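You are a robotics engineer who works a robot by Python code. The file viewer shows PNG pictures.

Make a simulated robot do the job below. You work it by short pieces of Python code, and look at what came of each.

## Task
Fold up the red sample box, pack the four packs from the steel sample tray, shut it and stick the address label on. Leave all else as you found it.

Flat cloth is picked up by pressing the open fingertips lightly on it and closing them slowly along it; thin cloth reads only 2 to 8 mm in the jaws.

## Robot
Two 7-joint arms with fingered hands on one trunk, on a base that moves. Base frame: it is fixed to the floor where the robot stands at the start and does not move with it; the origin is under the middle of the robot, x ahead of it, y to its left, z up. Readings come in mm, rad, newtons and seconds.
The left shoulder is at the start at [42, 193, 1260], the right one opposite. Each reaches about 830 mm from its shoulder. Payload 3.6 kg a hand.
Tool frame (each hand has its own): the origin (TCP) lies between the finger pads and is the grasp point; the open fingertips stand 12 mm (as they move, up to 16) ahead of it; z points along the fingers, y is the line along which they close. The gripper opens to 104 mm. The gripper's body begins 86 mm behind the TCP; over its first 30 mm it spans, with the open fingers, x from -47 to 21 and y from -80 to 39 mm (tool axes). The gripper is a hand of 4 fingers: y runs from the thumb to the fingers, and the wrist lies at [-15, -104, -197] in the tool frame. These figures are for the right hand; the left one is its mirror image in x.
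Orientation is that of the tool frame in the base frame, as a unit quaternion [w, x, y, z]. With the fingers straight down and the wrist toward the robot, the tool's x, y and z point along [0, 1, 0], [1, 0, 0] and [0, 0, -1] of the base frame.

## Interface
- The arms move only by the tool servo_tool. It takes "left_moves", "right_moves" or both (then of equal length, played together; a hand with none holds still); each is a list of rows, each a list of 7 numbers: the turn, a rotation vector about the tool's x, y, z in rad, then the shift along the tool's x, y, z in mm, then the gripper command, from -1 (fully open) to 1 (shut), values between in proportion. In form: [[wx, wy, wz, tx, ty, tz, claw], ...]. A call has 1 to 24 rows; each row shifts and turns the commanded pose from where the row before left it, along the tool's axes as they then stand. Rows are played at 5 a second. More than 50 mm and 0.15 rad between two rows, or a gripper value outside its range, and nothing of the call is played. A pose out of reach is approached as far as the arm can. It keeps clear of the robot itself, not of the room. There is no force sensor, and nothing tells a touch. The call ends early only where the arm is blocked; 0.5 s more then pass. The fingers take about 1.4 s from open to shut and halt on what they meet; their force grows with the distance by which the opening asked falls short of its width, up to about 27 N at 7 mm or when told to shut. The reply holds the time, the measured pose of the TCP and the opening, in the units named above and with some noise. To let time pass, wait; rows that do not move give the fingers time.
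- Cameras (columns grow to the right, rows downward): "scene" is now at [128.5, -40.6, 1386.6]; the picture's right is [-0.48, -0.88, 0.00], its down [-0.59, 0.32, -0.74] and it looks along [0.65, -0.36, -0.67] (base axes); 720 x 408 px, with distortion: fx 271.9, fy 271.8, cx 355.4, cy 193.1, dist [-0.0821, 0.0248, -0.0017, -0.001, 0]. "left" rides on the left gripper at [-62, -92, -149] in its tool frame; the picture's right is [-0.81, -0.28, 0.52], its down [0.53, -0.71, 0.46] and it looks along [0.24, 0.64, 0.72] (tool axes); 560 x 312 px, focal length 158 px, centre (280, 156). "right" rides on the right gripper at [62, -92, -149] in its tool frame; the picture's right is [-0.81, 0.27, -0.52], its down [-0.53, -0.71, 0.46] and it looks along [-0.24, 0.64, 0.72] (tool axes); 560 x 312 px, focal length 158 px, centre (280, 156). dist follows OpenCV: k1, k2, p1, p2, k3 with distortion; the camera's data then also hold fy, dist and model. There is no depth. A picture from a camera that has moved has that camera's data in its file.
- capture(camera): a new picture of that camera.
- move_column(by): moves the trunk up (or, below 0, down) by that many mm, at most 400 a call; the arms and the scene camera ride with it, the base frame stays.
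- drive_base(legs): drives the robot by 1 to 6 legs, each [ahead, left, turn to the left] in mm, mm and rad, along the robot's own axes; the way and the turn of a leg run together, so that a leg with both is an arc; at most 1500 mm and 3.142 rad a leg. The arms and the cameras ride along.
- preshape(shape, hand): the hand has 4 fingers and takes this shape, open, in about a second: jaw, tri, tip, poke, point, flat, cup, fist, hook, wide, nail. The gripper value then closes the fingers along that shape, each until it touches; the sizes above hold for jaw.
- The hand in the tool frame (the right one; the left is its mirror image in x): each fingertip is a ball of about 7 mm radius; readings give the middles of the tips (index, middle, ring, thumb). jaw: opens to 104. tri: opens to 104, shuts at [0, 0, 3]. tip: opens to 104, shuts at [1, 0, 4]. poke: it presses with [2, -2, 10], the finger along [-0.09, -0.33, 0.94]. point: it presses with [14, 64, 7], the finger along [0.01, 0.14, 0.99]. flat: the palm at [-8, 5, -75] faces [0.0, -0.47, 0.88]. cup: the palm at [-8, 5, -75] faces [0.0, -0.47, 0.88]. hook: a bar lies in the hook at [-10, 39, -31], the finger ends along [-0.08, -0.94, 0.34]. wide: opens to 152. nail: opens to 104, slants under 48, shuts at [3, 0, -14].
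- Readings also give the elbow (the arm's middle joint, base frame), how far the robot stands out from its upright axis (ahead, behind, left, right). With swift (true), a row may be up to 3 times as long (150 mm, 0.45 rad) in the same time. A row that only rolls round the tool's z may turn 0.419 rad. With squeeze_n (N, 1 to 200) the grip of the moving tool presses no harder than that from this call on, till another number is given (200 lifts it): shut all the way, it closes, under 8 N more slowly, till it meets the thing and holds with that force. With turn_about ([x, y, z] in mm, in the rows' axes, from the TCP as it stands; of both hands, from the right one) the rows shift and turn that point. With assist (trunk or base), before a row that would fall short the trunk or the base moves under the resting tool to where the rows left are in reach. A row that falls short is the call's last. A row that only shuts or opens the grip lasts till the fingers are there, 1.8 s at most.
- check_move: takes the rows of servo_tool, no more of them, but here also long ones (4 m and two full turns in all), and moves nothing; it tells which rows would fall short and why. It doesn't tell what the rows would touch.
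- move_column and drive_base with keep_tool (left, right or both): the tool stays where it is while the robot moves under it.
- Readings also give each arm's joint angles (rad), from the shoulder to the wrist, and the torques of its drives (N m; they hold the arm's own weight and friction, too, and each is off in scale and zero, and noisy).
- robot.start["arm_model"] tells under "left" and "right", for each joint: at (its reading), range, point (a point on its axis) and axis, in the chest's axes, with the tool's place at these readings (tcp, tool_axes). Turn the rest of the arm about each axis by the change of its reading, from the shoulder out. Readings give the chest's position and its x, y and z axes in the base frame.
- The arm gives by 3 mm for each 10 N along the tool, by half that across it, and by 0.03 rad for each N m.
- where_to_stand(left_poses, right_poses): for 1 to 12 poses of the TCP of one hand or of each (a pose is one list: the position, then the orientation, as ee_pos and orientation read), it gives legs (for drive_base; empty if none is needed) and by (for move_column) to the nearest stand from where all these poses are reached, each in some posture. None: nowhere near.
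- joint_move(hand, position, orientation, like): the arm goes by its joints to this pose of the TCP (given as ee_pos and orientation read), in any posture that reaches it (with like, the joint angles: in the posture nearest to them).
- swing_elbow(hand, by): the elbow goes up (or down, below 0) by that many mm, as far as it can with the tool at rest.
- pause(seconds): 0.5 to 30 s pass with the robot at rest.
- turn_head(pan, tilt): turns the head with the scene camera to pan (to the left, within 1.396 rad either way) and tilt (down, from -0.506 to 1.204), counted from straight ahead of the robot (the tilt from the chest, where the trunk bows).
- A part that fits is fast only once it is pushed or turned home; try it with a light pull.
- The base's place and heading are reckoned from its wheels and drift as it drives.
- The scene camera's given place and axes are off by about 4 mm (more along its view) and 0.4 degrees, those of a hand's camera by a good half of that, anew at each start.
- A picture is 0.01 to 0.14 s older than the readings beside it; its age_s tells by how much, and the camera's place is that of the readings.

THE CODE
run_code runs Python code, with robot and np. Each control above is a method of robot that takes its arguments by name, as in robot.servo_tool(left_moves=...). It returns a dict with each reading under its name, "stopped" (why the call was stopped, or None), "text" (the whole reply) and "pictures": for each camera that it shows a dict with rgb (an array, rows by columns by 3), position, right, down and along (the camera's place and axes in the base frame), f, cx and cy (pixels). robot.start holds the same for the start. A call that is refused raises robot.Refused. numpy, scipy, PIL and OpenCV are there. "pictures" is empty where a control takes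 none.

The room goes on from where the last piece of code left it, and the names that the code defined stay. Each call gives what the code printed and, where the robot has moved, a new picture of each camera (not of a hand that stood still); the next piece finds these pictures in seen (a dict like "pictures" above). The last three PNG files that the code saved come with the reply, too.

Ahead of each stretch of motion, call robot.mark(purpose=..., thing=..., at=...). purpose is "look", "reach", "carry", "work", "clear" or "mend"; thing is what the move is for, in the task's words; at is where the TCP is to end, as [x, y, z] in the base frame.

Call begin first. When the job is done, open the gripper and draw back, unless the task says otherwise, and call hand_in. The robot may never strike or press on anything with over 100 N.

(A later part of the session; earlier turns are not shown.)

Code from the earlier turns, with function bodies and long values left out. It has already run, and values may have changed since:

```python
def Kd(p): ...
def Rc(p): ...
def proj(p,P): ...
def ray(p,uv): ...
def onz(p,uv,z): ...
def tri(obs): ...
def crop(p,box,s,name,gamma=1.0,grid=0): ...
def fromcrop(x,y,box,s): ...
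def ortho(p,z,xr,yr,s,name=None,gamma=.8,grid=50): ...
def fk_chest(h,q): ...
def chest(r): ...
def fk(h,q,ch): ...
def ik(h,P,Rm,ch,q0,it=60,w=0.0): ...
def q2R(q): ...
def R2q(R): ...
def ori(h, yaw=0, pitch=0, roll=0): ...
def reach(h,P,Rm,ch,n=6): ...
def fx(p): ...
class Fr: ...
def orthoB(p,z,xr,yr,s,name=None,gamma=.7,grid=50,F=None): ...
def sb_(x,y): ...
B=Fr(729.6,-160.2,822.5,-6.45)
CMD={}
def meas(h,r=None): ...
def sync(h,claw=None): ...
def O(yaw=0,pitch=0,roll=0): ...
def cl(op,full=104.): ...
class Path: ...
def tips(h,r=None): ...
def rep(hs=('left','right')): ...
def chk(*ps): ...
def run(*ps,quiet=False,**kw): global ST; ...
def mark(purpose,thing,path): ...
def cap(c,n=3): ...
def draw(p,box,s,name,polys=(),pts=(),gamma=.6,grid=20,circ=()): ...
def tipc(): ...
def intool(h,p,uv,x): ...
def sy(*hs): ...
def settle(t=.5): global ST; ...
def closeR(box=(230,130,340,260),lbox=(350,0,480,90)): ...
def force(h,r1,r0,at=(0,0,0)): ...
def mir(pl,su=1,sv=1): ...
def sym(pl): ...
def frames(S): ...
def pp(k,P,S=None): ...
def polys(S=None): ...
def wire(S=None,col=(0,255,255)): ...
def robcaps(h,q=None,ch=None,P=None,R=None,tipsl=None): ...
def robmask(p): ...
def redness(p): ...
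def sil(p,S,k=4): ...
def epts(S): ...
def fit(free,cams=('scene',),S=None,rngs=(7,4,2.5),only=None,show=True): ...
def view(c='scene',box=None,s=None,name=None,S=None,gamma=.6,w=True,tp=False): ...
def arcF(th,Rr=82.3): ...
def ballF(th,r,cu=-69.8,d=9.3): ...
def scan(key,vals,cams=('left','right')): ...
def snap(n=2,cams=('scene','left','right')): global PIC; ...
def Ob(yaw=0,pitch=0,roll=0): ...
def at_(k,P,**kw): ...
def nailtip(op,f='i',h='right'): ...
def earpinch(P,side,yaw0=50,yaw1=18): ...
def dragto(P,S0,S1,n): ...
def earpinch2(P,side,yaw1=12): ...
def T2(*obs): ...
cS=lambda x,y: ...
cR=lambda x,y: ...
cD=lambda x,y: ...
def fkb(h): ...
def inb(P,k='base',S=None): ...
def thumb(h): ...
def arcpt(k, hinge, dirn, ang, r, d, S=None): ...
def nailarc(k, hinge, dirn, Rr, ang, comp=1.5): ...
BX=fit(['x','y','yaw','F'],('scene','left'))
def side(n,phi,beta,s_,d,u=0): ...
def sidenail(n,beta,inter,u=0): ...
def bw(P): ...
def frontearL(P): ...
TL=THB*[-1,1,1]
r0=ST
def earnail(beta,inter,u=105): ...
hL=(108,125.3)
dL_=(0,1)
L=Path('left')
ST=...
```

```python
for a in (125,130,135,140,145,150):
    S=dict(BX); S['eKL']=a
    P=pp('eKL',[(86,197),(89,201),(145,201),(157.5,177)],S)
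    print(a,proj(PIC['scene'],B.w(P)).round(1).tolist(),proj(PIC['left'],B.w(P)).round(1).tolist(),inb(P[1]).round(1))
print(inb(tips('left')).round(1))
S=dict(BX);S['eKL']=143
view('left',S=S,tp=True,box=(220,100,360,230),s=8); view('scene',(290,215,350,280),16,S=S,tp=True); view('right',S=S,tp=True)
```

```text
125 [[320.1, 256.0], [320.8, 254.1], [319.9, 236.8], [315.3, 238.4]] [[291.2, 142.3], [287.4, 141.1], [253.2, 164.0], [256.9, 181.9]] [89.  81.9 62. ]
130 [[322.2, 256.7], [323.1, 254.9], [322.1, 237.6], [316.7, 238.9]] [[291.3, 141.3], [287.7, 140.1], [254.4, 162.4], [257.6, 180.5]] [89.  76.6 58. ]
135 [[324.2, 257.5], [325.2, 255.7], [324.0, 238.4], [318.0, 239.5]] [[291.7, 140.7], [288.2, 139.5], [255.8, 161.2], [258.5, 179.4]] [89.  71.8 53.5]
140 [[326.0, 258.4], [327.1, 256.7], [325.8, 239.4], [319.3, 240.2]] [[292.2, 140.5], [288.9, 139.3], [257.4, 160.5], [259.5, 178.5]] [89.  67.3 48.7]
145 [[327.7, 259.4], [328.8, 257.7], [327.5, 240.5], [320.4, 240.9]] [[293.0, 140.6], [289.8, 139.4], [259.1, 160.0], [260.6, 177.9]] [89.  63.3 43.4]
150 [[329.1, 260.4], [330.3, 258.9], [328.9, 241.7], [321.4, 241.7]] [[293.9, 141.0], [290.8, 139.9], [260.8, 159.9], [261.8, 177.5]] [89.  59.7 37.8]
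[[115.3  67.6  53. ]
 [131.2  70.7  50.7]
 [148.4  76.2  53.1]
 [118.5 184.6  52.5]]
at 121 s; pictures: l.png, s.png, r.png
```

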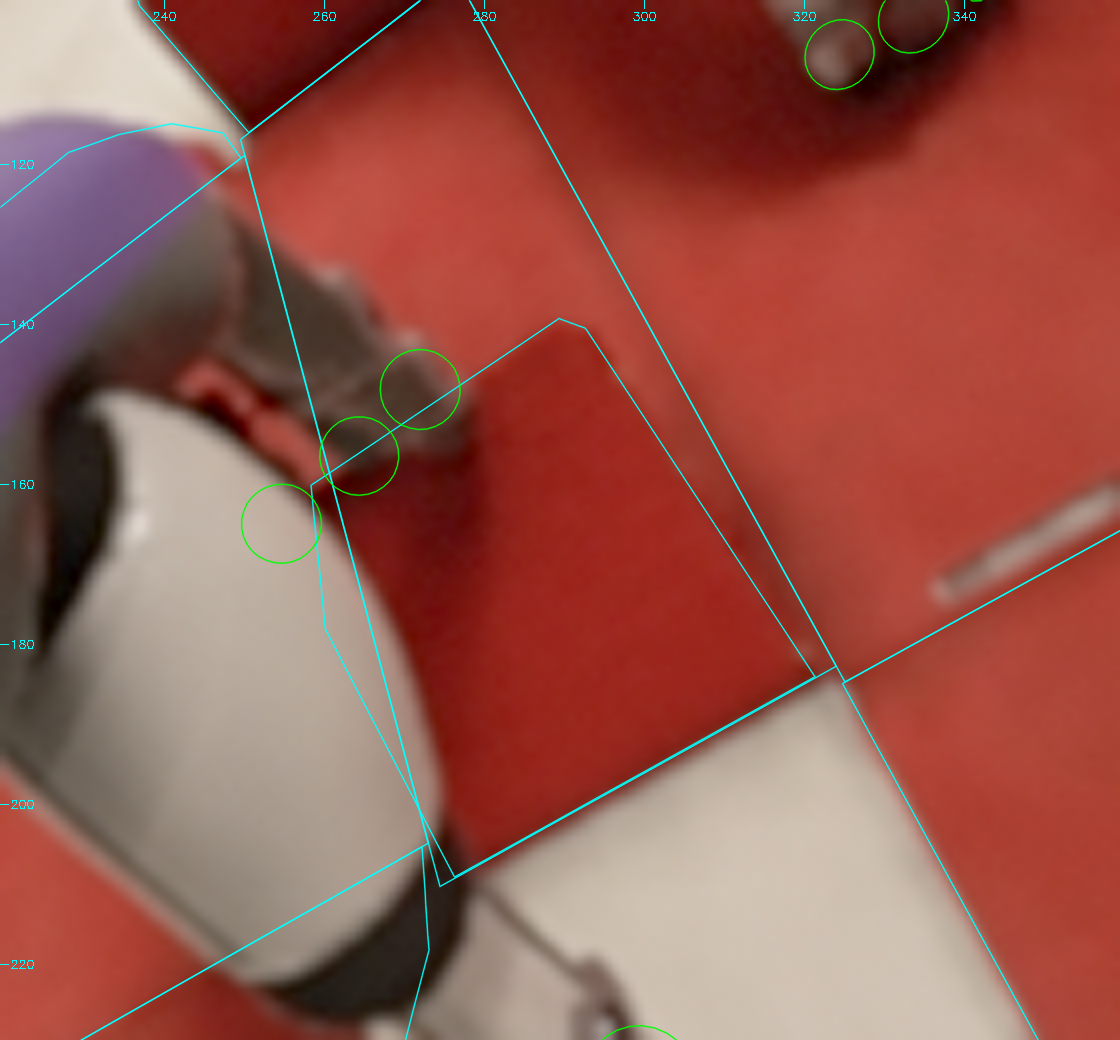

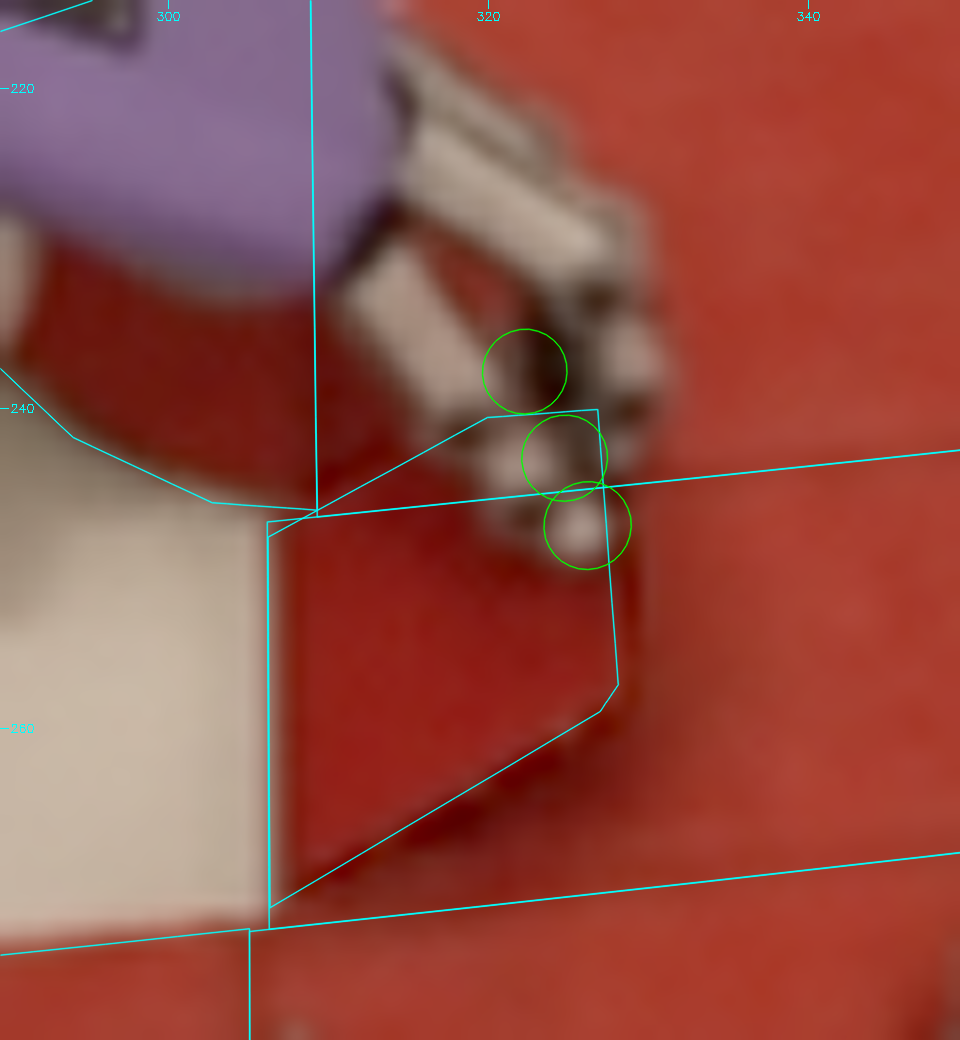

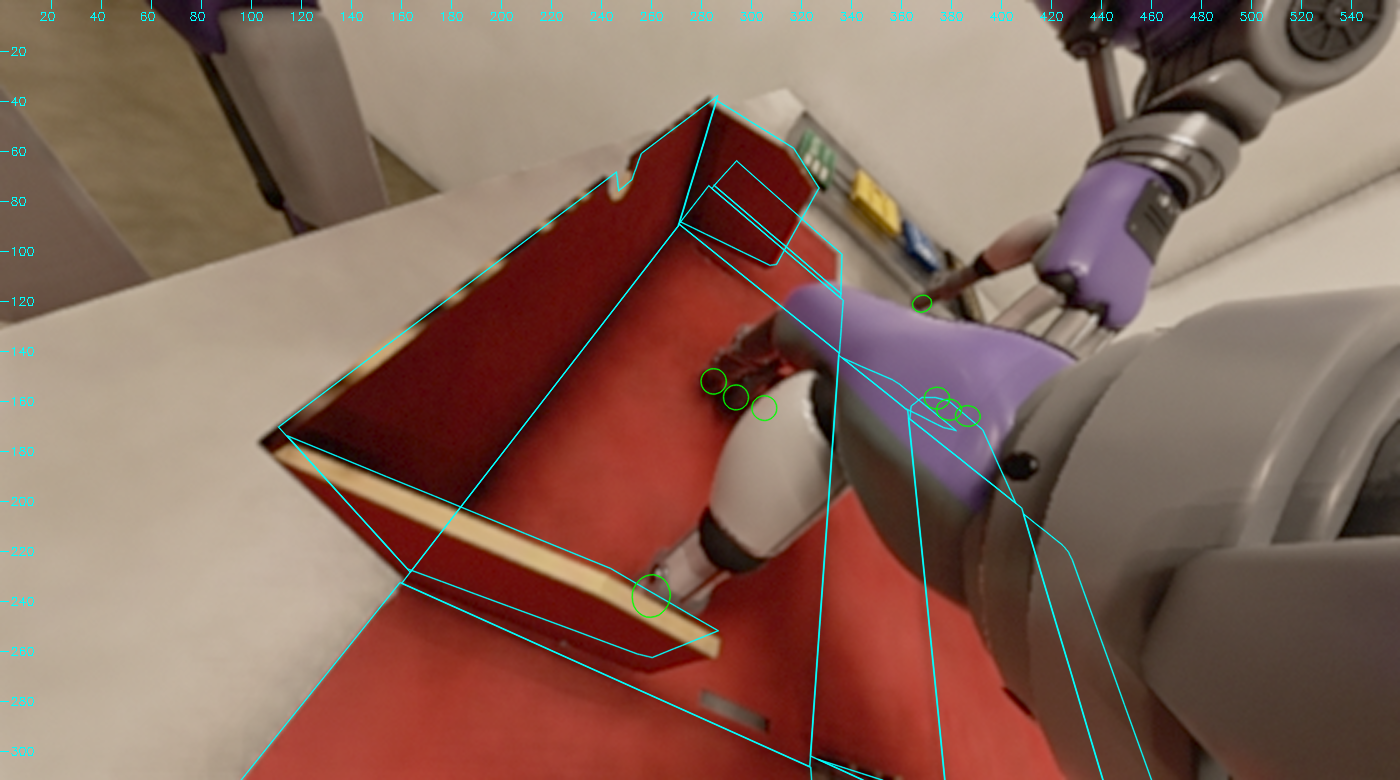

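```python
L=Path('left')
L.to(bw((121,104,60)),n=2).wait(1)
if 'every row' in chk(L):
    mark('mend','rear-left ear of the red sample box',L)
    run(L)
    snap(2); BX['eKL']=89
    view('left',tp=True,box=(200,100,400,280),s=6); view('scene',(270,200,370,300),11,tp=True)
```

```text
check 3 : every row is in reach
left fingertips at the last pose, as now bent (base frame): [[830.0, -106.0, 879.0], [847.0, -111.0, 879.0], [864.0, -110.0, 883.0], [832.0, 8.0, 882.0]]
t 124.3 stopped None chest [287.7, -110.8, 1315.1]
left tcp [ 89.5  121.62  60.6 ] err [-1.98  1.2  -0.7 ] rot [-0.24  0.08  0.03] op 96.4 jaw
   tips [[92.6, 66.1, 57.5], [109.2, 65.2, 56.5], [126.8, 66.3, 60.4], [80.6, 180.0, 59.1]] 
   local [[-5.3, 55.3, 3.3], [11.0, 58.7, 4.3], [28.6, 60.3, 0.4], [0.0, -59.1, 1.3]] 
   q [0.998, 0.37, -0.838, 0.881, 1.442, -1.21, -1.279] tq [18.11, 3.17, 3.83, 5.3, 0.84, 0.18, 0.08] elbow [-186.  289.  310.]
at 125 s; pictures: scene, left, l.png, s.png
```

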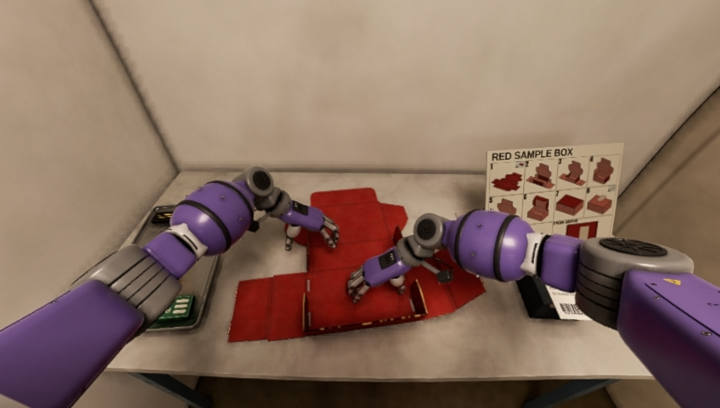

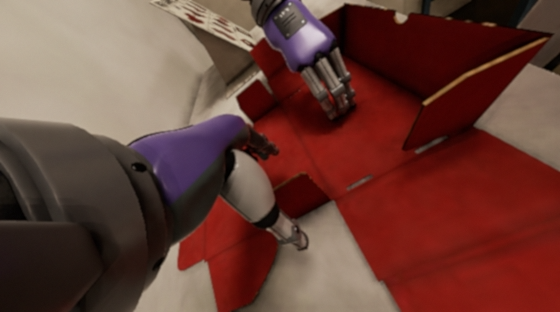

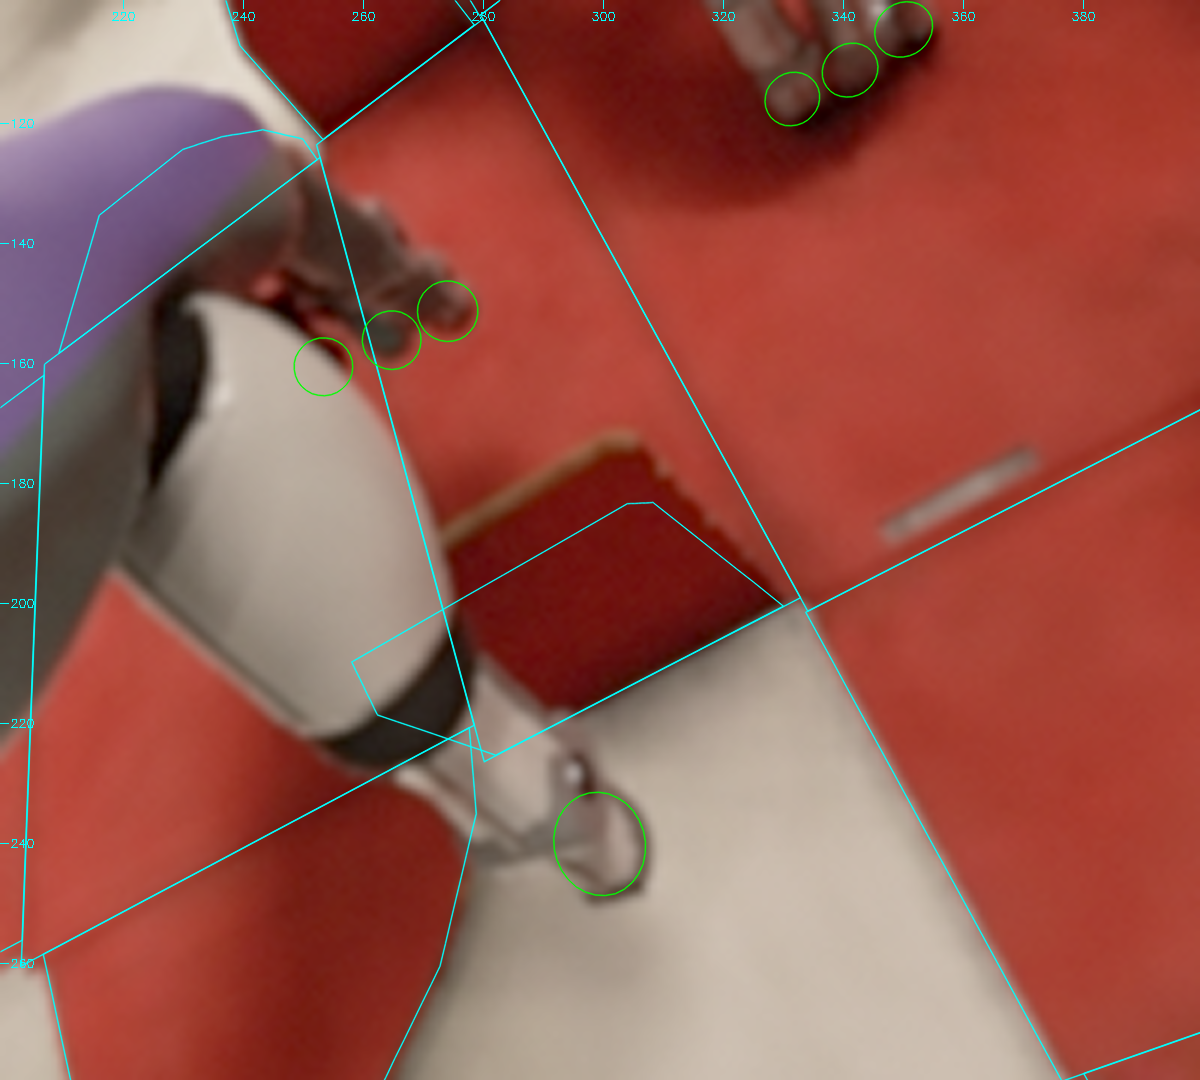

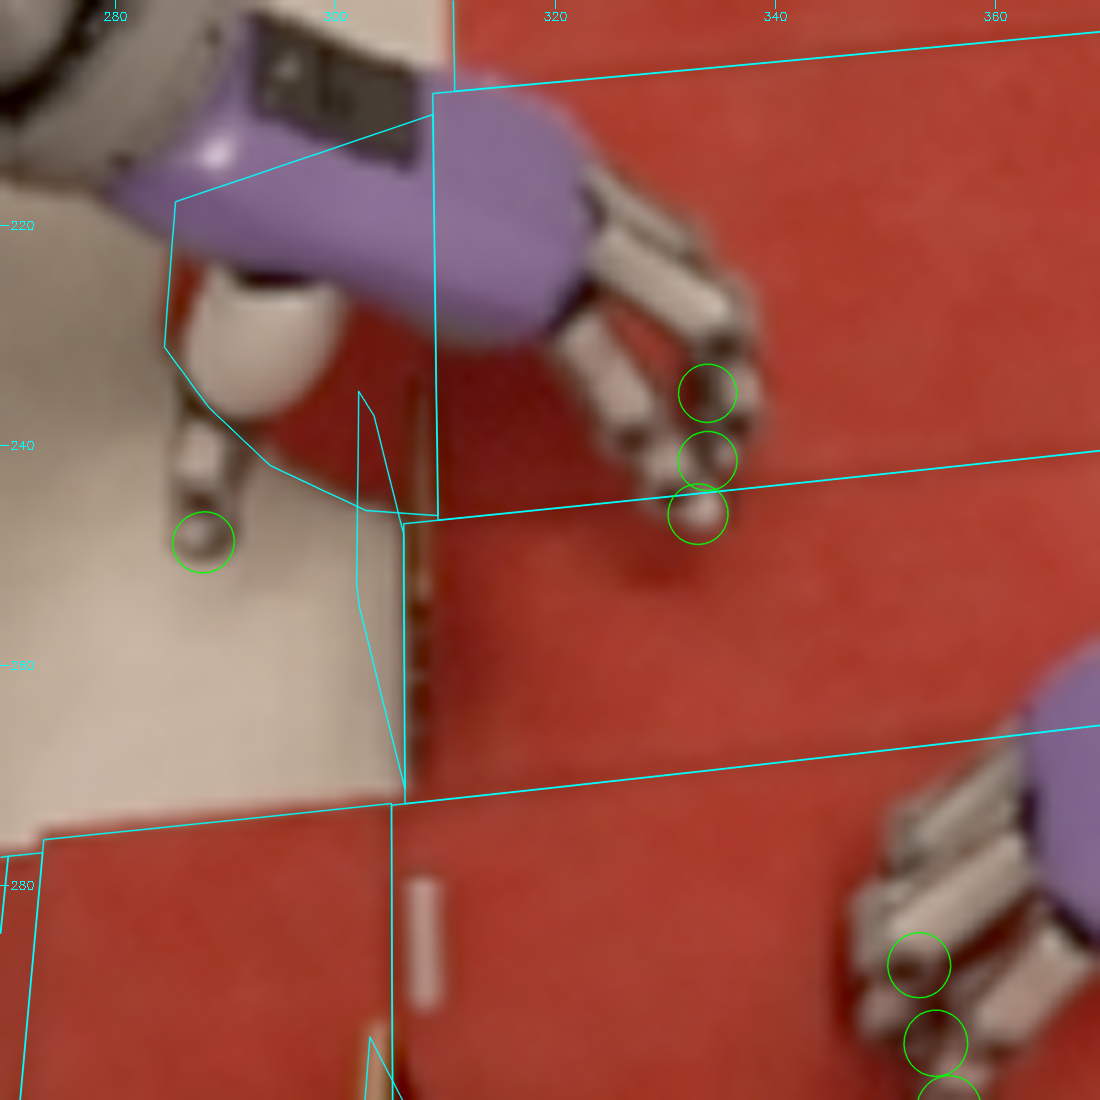

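```python
PV=np.array([0,0,3.])
def kpt(K,r=40,d=53,v=124.3): return at_('K',(81+r,v,d),K=K)
L=Path('left')
L.to(kpt(0),c=cl(40),n=3,at=PV).to(c=1,n=1)
n0=len(L.k)
L.wait(1)
for K in (3,8,15,23,31,39,47,55): L.to(kpt(K),Ob(-90,0,K*20/88),n=1,at=PV)
r0=ST
if 'every row' in chk(L):
    mark('work','rear wall of the red sample box',L)
    run(L,squeeze_n=200)
    print(force('left',ST,r0))
    snap(2); BX.update(K=55,eKL=91)
    S=fit(['x','y','yaw','K','lid'],('scene',),rngs=(10,6,3))
    view('left',S=S,tp=True); view('scene',(210,120,500,370),4.5,S=S,tp=True); view('right',S=S,tp=True)
```

```text
check 13 : every row is in reach
left fingertips at the last pose, as now bent (base frame): [[769.0, -89.0, 885.0], [786.0, -92.0, 888.0], [802.0, -92.0, 896.0], [770.0, 26.0, 889.0]]
t 132.3 stopped None chest [288.1, -108.8, 1313.0]
left tcp [ 29.58 134.47  67.5 ] err [1.56 3.12 0.11] rot [ 0.36 -0.31  0.19] op 0.1 jaw
   tips [[25.0, 130.7, 61.5], [41.7, 135.7, 67.7], [55.4, 139.4, 73.4], [28.3, 143.5, 64.5]] 
   local [[-6.3, 3.1, 4.7], [11.9, 0.6, 2.5], [26.9, -1.0, 0.1], [-0.6, -9.1, 3.0]] 
   q [0.74, 0.675, -0.853, 1.543, 1.274, -0.984, -1.031] tq [13.73, 1.29, 4.06, 8.76, 2.61, 0.12, 0.4] elbow [-266.  373.  290.]
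(array([ 5.15,  5.58, -2.61]), array([-3.36,  1.79,  1.57,  0.74,  0.17,  0.24,  0.04]))
{'x': -30.2, 'y': 0.2, 'yaw': 17.4, 'K': 22.3, 'lid': -0.0} n [279] med 0.22
at 132 s; pictures: scene, left, l.png, s.png, r.png
```

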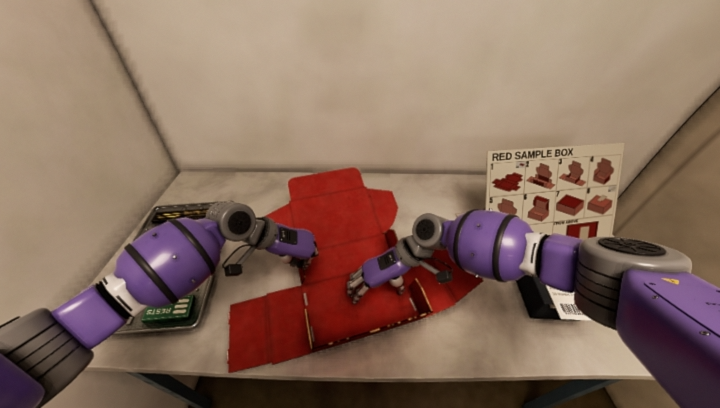

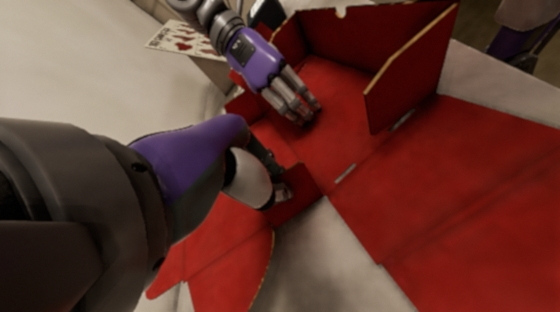

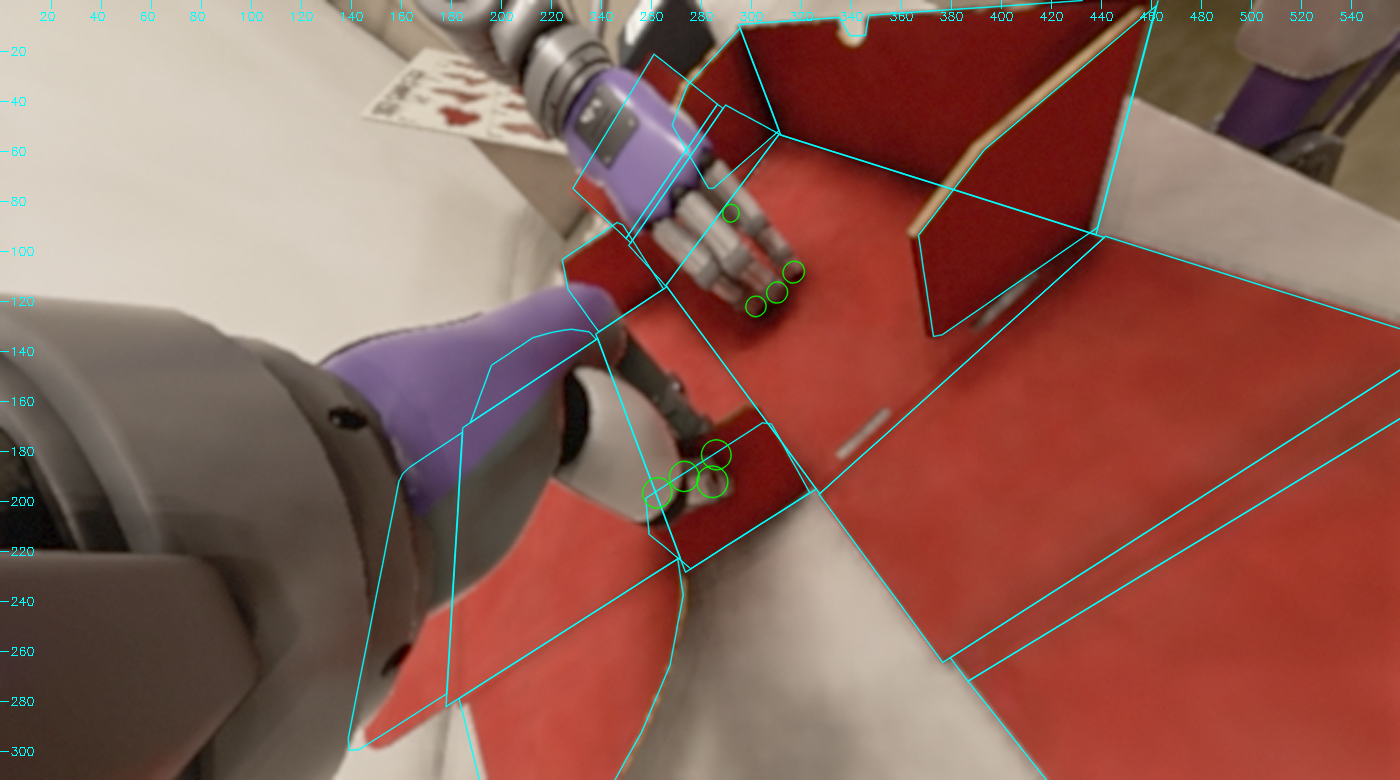

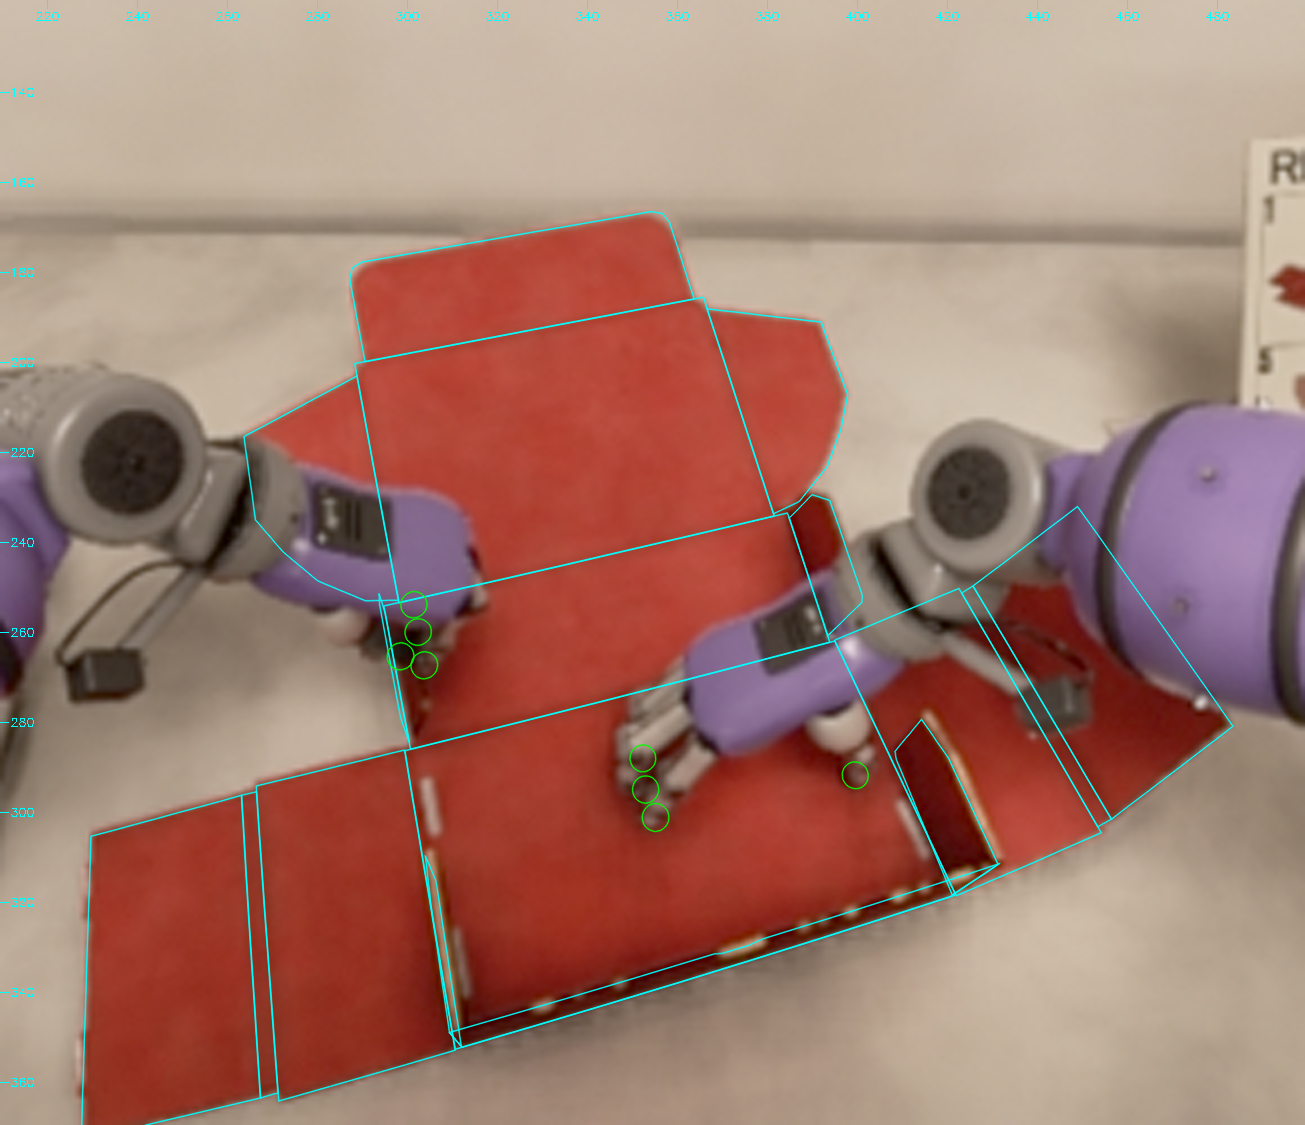

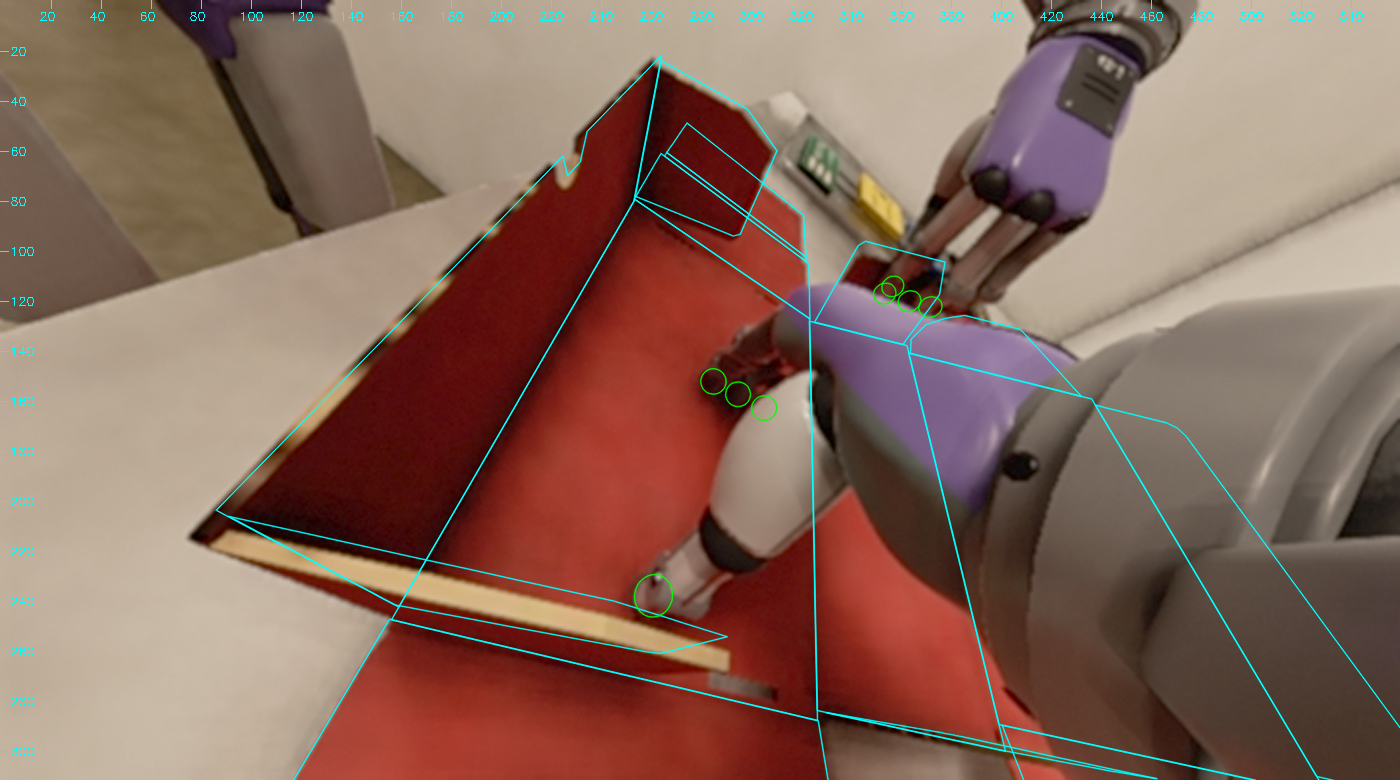

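```python
BX.update(x=-30.2,y=0.0,yaw=17.4,K=22.3,lid=0)
for h in ('left','right'): print([j['range'] for j in robot.start['arm_model'][h]['joints']] if 'joints' in robot.start['arm_model'][h] else robot.start['arm_model'][h].keys())
p0=B.b(CMD['left'][0])+B.R.T@CMD['left'][1]@PV; print(inb(p0),inb(p0,'K'))
L=Path('left')
for K,ro,v_,hd,dz in ((26,19,114,-96,.5),(31,26,117,-94,.5),(37,33,120,-92,0),(43,40,122,-90,-1),(49,45,123.5,-90,-2.5),(56,45,124,-90,-3.5),(63,42,124,-90,-4)):
    L.to(kpt(K,40.3,51.8,v_)+[0,0,dz],Ob(hd,0,ro),n=1,at=PV)
if 'every row' in chk(L):
    mark('work','rear wall of the red sample box',L)
    run(L)
    print(force('left',ST,r0))
    snap(2); BX.update(K=60,eKL=91)
    S=fit(['x','y','yaw','K','lid'],('scene',),rngs=(10,6,3))
    view('left',S=S,tp=True); view('scene',(210,120,500,385),4.5,S=S,tp=True)
    print(inb(tips('left'),'K',S))
```

```text
dict_keys(['at', 'range', 'point', 'axis', 'slides', 'tcp', 'tool_axes'])
dict_keys(['at', 'range', 'point', 'axis', 'slides', 'tcp', 'tool_axes'])
[ 95.48 107.84  63.17] [118.36 107.84  52.95]
check 7 : every row is in reach
left fingertips at the last pose, as now bent (base frame): [[725.0, -29.0, 874.0], [736.0, -25.0, 888.0], [746.0, -21.0, 899.0], [726.0, -16.0, 878.0]]
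t 134.2 stopped None chest [287.8, -109.3, 1313.0]
left tcp [-16.04 133.85  65.9 ] err [2.45 0.23 6.95] rot [ 0.18 -0.85 -0.38] op 0.1 jaw
   tips [[-17.2, 132.0, 58.7], [-4.5, 134.2, 71.9], [4.5, 139.3, 84.0], [-16.4, 143.9, 63.9]] 
   local [[-6.1, 1.4, 4.1], [12.2, 3.0, 3.2], [27.9, 0.8, 1.2], [0.5, -9.7, 3.2]] 
   q [0.25, 0.737, -0.717, 1.99, 0.293, -0.651, -0.585] tq [2.73, 7.06, 0.56, 5.08, 1.76, -0.51, 0.66] elbow [-379.  390.  246.]
(array([18.97, -2.58, -2.66]), array([-8.48,  2.84,  1.49, -1.18, -0.7 ,  0.89,  0.17]))
{'x': -31.5, 'y': -1.5, 'yaw': 18.6, 'K': 50.4, 'lid': 3.5} n [255] med 0.29
[[109.34 122.05  55.85]
 [127.57 120.12  54.39]
 [143.43 122.06  54.28]
 [116.17 133.04  55.64]]
at 135 s; pictures: scene, left, l.png, s.png
```

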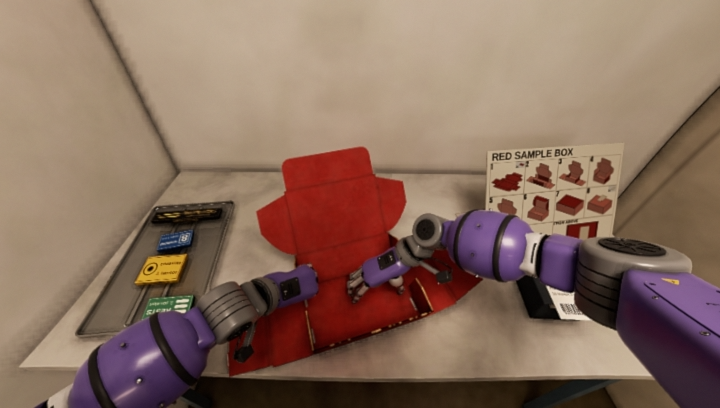

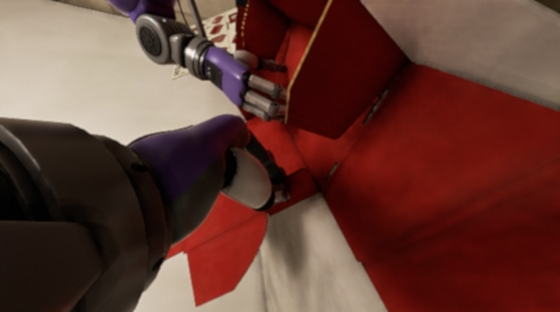

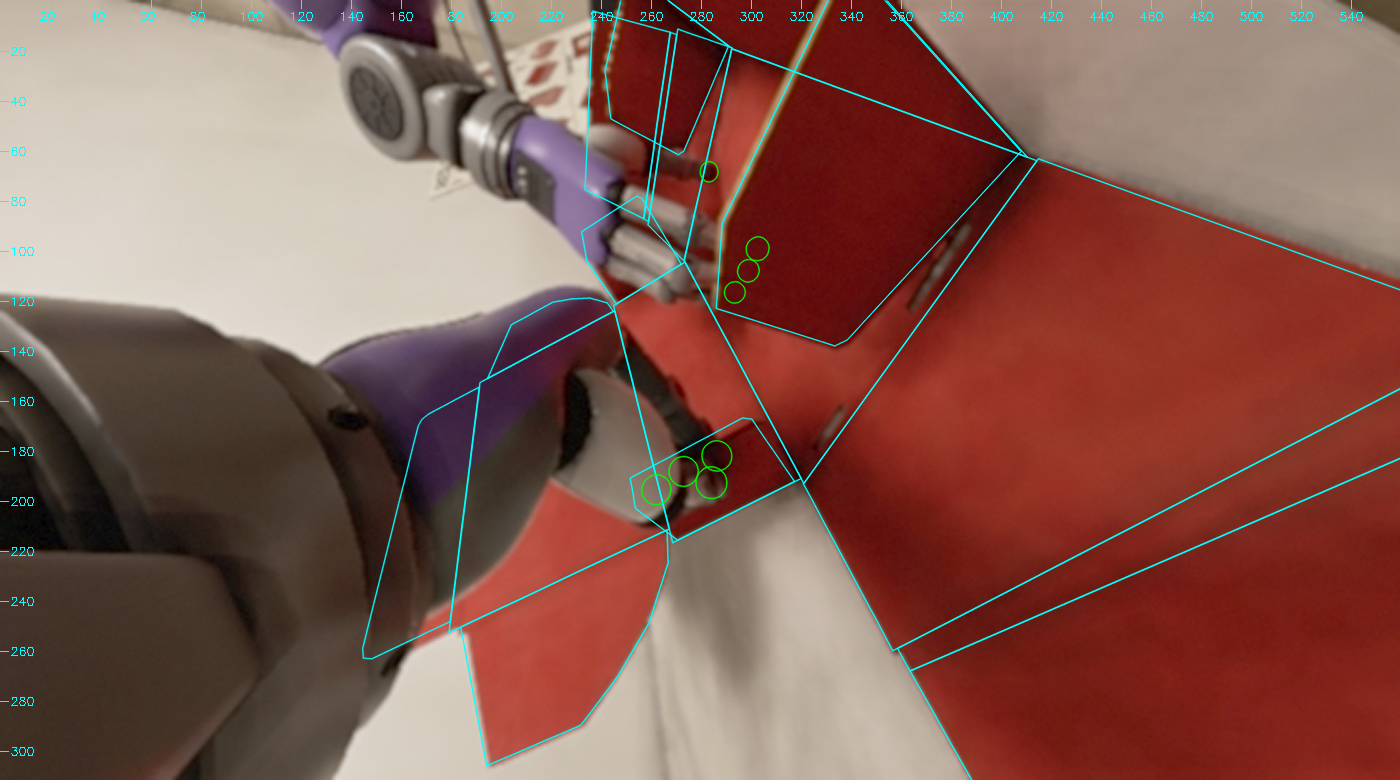

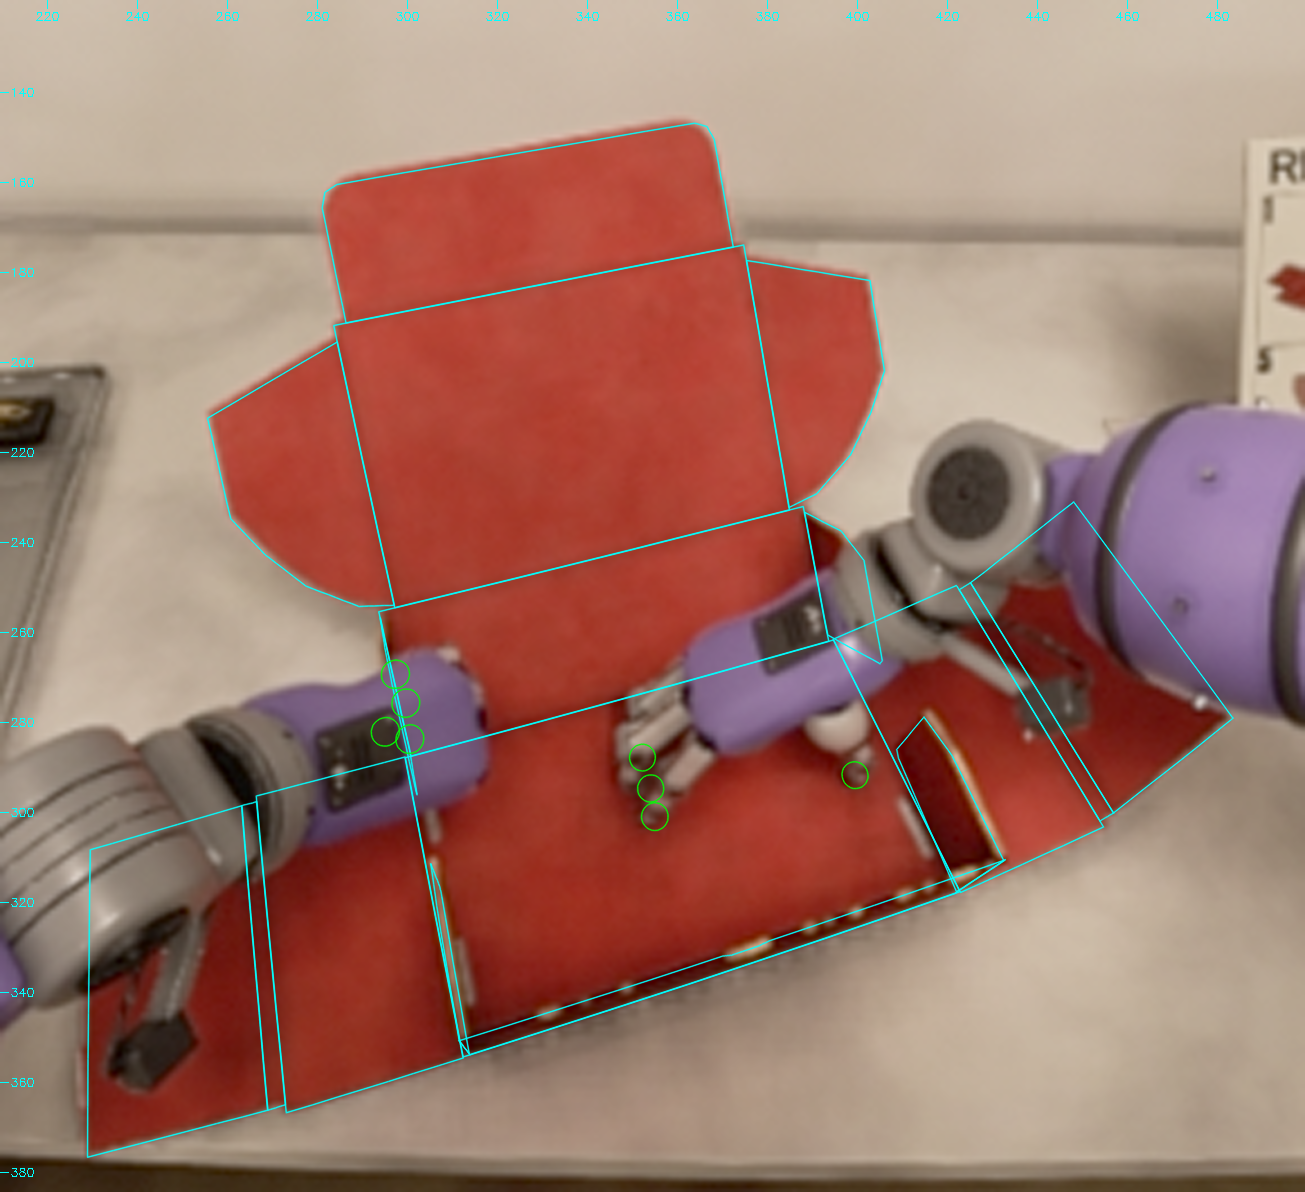

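```python
BX.update(lid=0,K=53)
S=fit(['x','y','yaw','K'],('scene',),rngs=(5,3)); BX.update(S)
pm=B.b(meas('left')[0])+B.R.T@meas('left')[1]@PV; print(inb(pm,'K'),inb(tips('left')[3],'K'))
L=Path('left')
for K,ro,dz in ((64,42,-5),(71,39,-5),(78,35,-5),(84,32,-5)):
    L.to(kpt(K,38.5,53.5,124.5)+[0,0,dz],Ob(-90,0,ro),n=1,at=PV)
print([inb(k[0]).round(1) for k in L.k], inb(B.b(CMD['left'][0])))
if 'every row' in chk(L):
    mark('work','rear wall of the red sample box',L)
    run(L)
    snap(2); BX.update(K=80)
    S=fit(['x','y','yaw','K'],('scene',),rngs=(14,10,6,3))
    view('left',S=S,tp=True); view('scene',(200,90,500,385),4,S=S,tp=True); view('right',S=S,tp=True)
    print(inb(tips('left'),'K',S))
```

```text
{'x': -31.5, 'y': -1.6, 'yaw': 18.6, 'K': 52.5} n [253] med 0.32
[117.58 123.41  54.82] [118.19 133.09  54.33]
[array([ 47.8, 124.5,  55.3]), array([ 41.1, 124.5,  51.2]), array([ 35. , 124.5,  46.2]), array([ 30.2, 124.5,  41.4])] [ 55.36 124.03  57.65]
check 4 : every row is in reach
left fingertips at the last pose, as now bent (base frame): [[700.0, -33.0, 859.0], [713.0, -31.0, 868.0], [725.0, -26.0, 879.0], [701.0, -20.0, 863.0]]
t 136.9 stopped None chest [287.7, -110.2, 1314.6]
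left tcp [-40.11 125.99  51.3 ] err [ 2.35 -0.07  8.57] rot [ 0.59 -1.19 -0.32] op 0.1 jaw
   tips [[-42.4, 123.8, 44.5], [-29.2, 126.6, 54.7], [-15.9, 131.9, 66.8], [-39.7, 136.8, 51.3]] 
   local [[-6.1, 1.4, 4.1], [10.7, 2.8, 3.0], [29.3, 1.9, 0.7], [3.1, -10.1, 2.1]] 
   q [0.272, 0.742, -0.744, 1.997, 0.429, -0.737, -0.555] tq [1.53, 7.28, 0.65, 2.25, 1.36, -1.23, 0.61] elbow [-375.  390.  252.]
{'x': -32.0, 'y': -2.0, 'yaw': 18.9, 'K': 71.9} n [240] med 0.22
[[106.51 122.39  60.98]
 [120.33 120.8   51.39]
 [136.31 121.49  41.59]
 [115.03 133.79  56.7 ]]
at 137 s; pictures: scene, left, l.png, s.png, r.png
```

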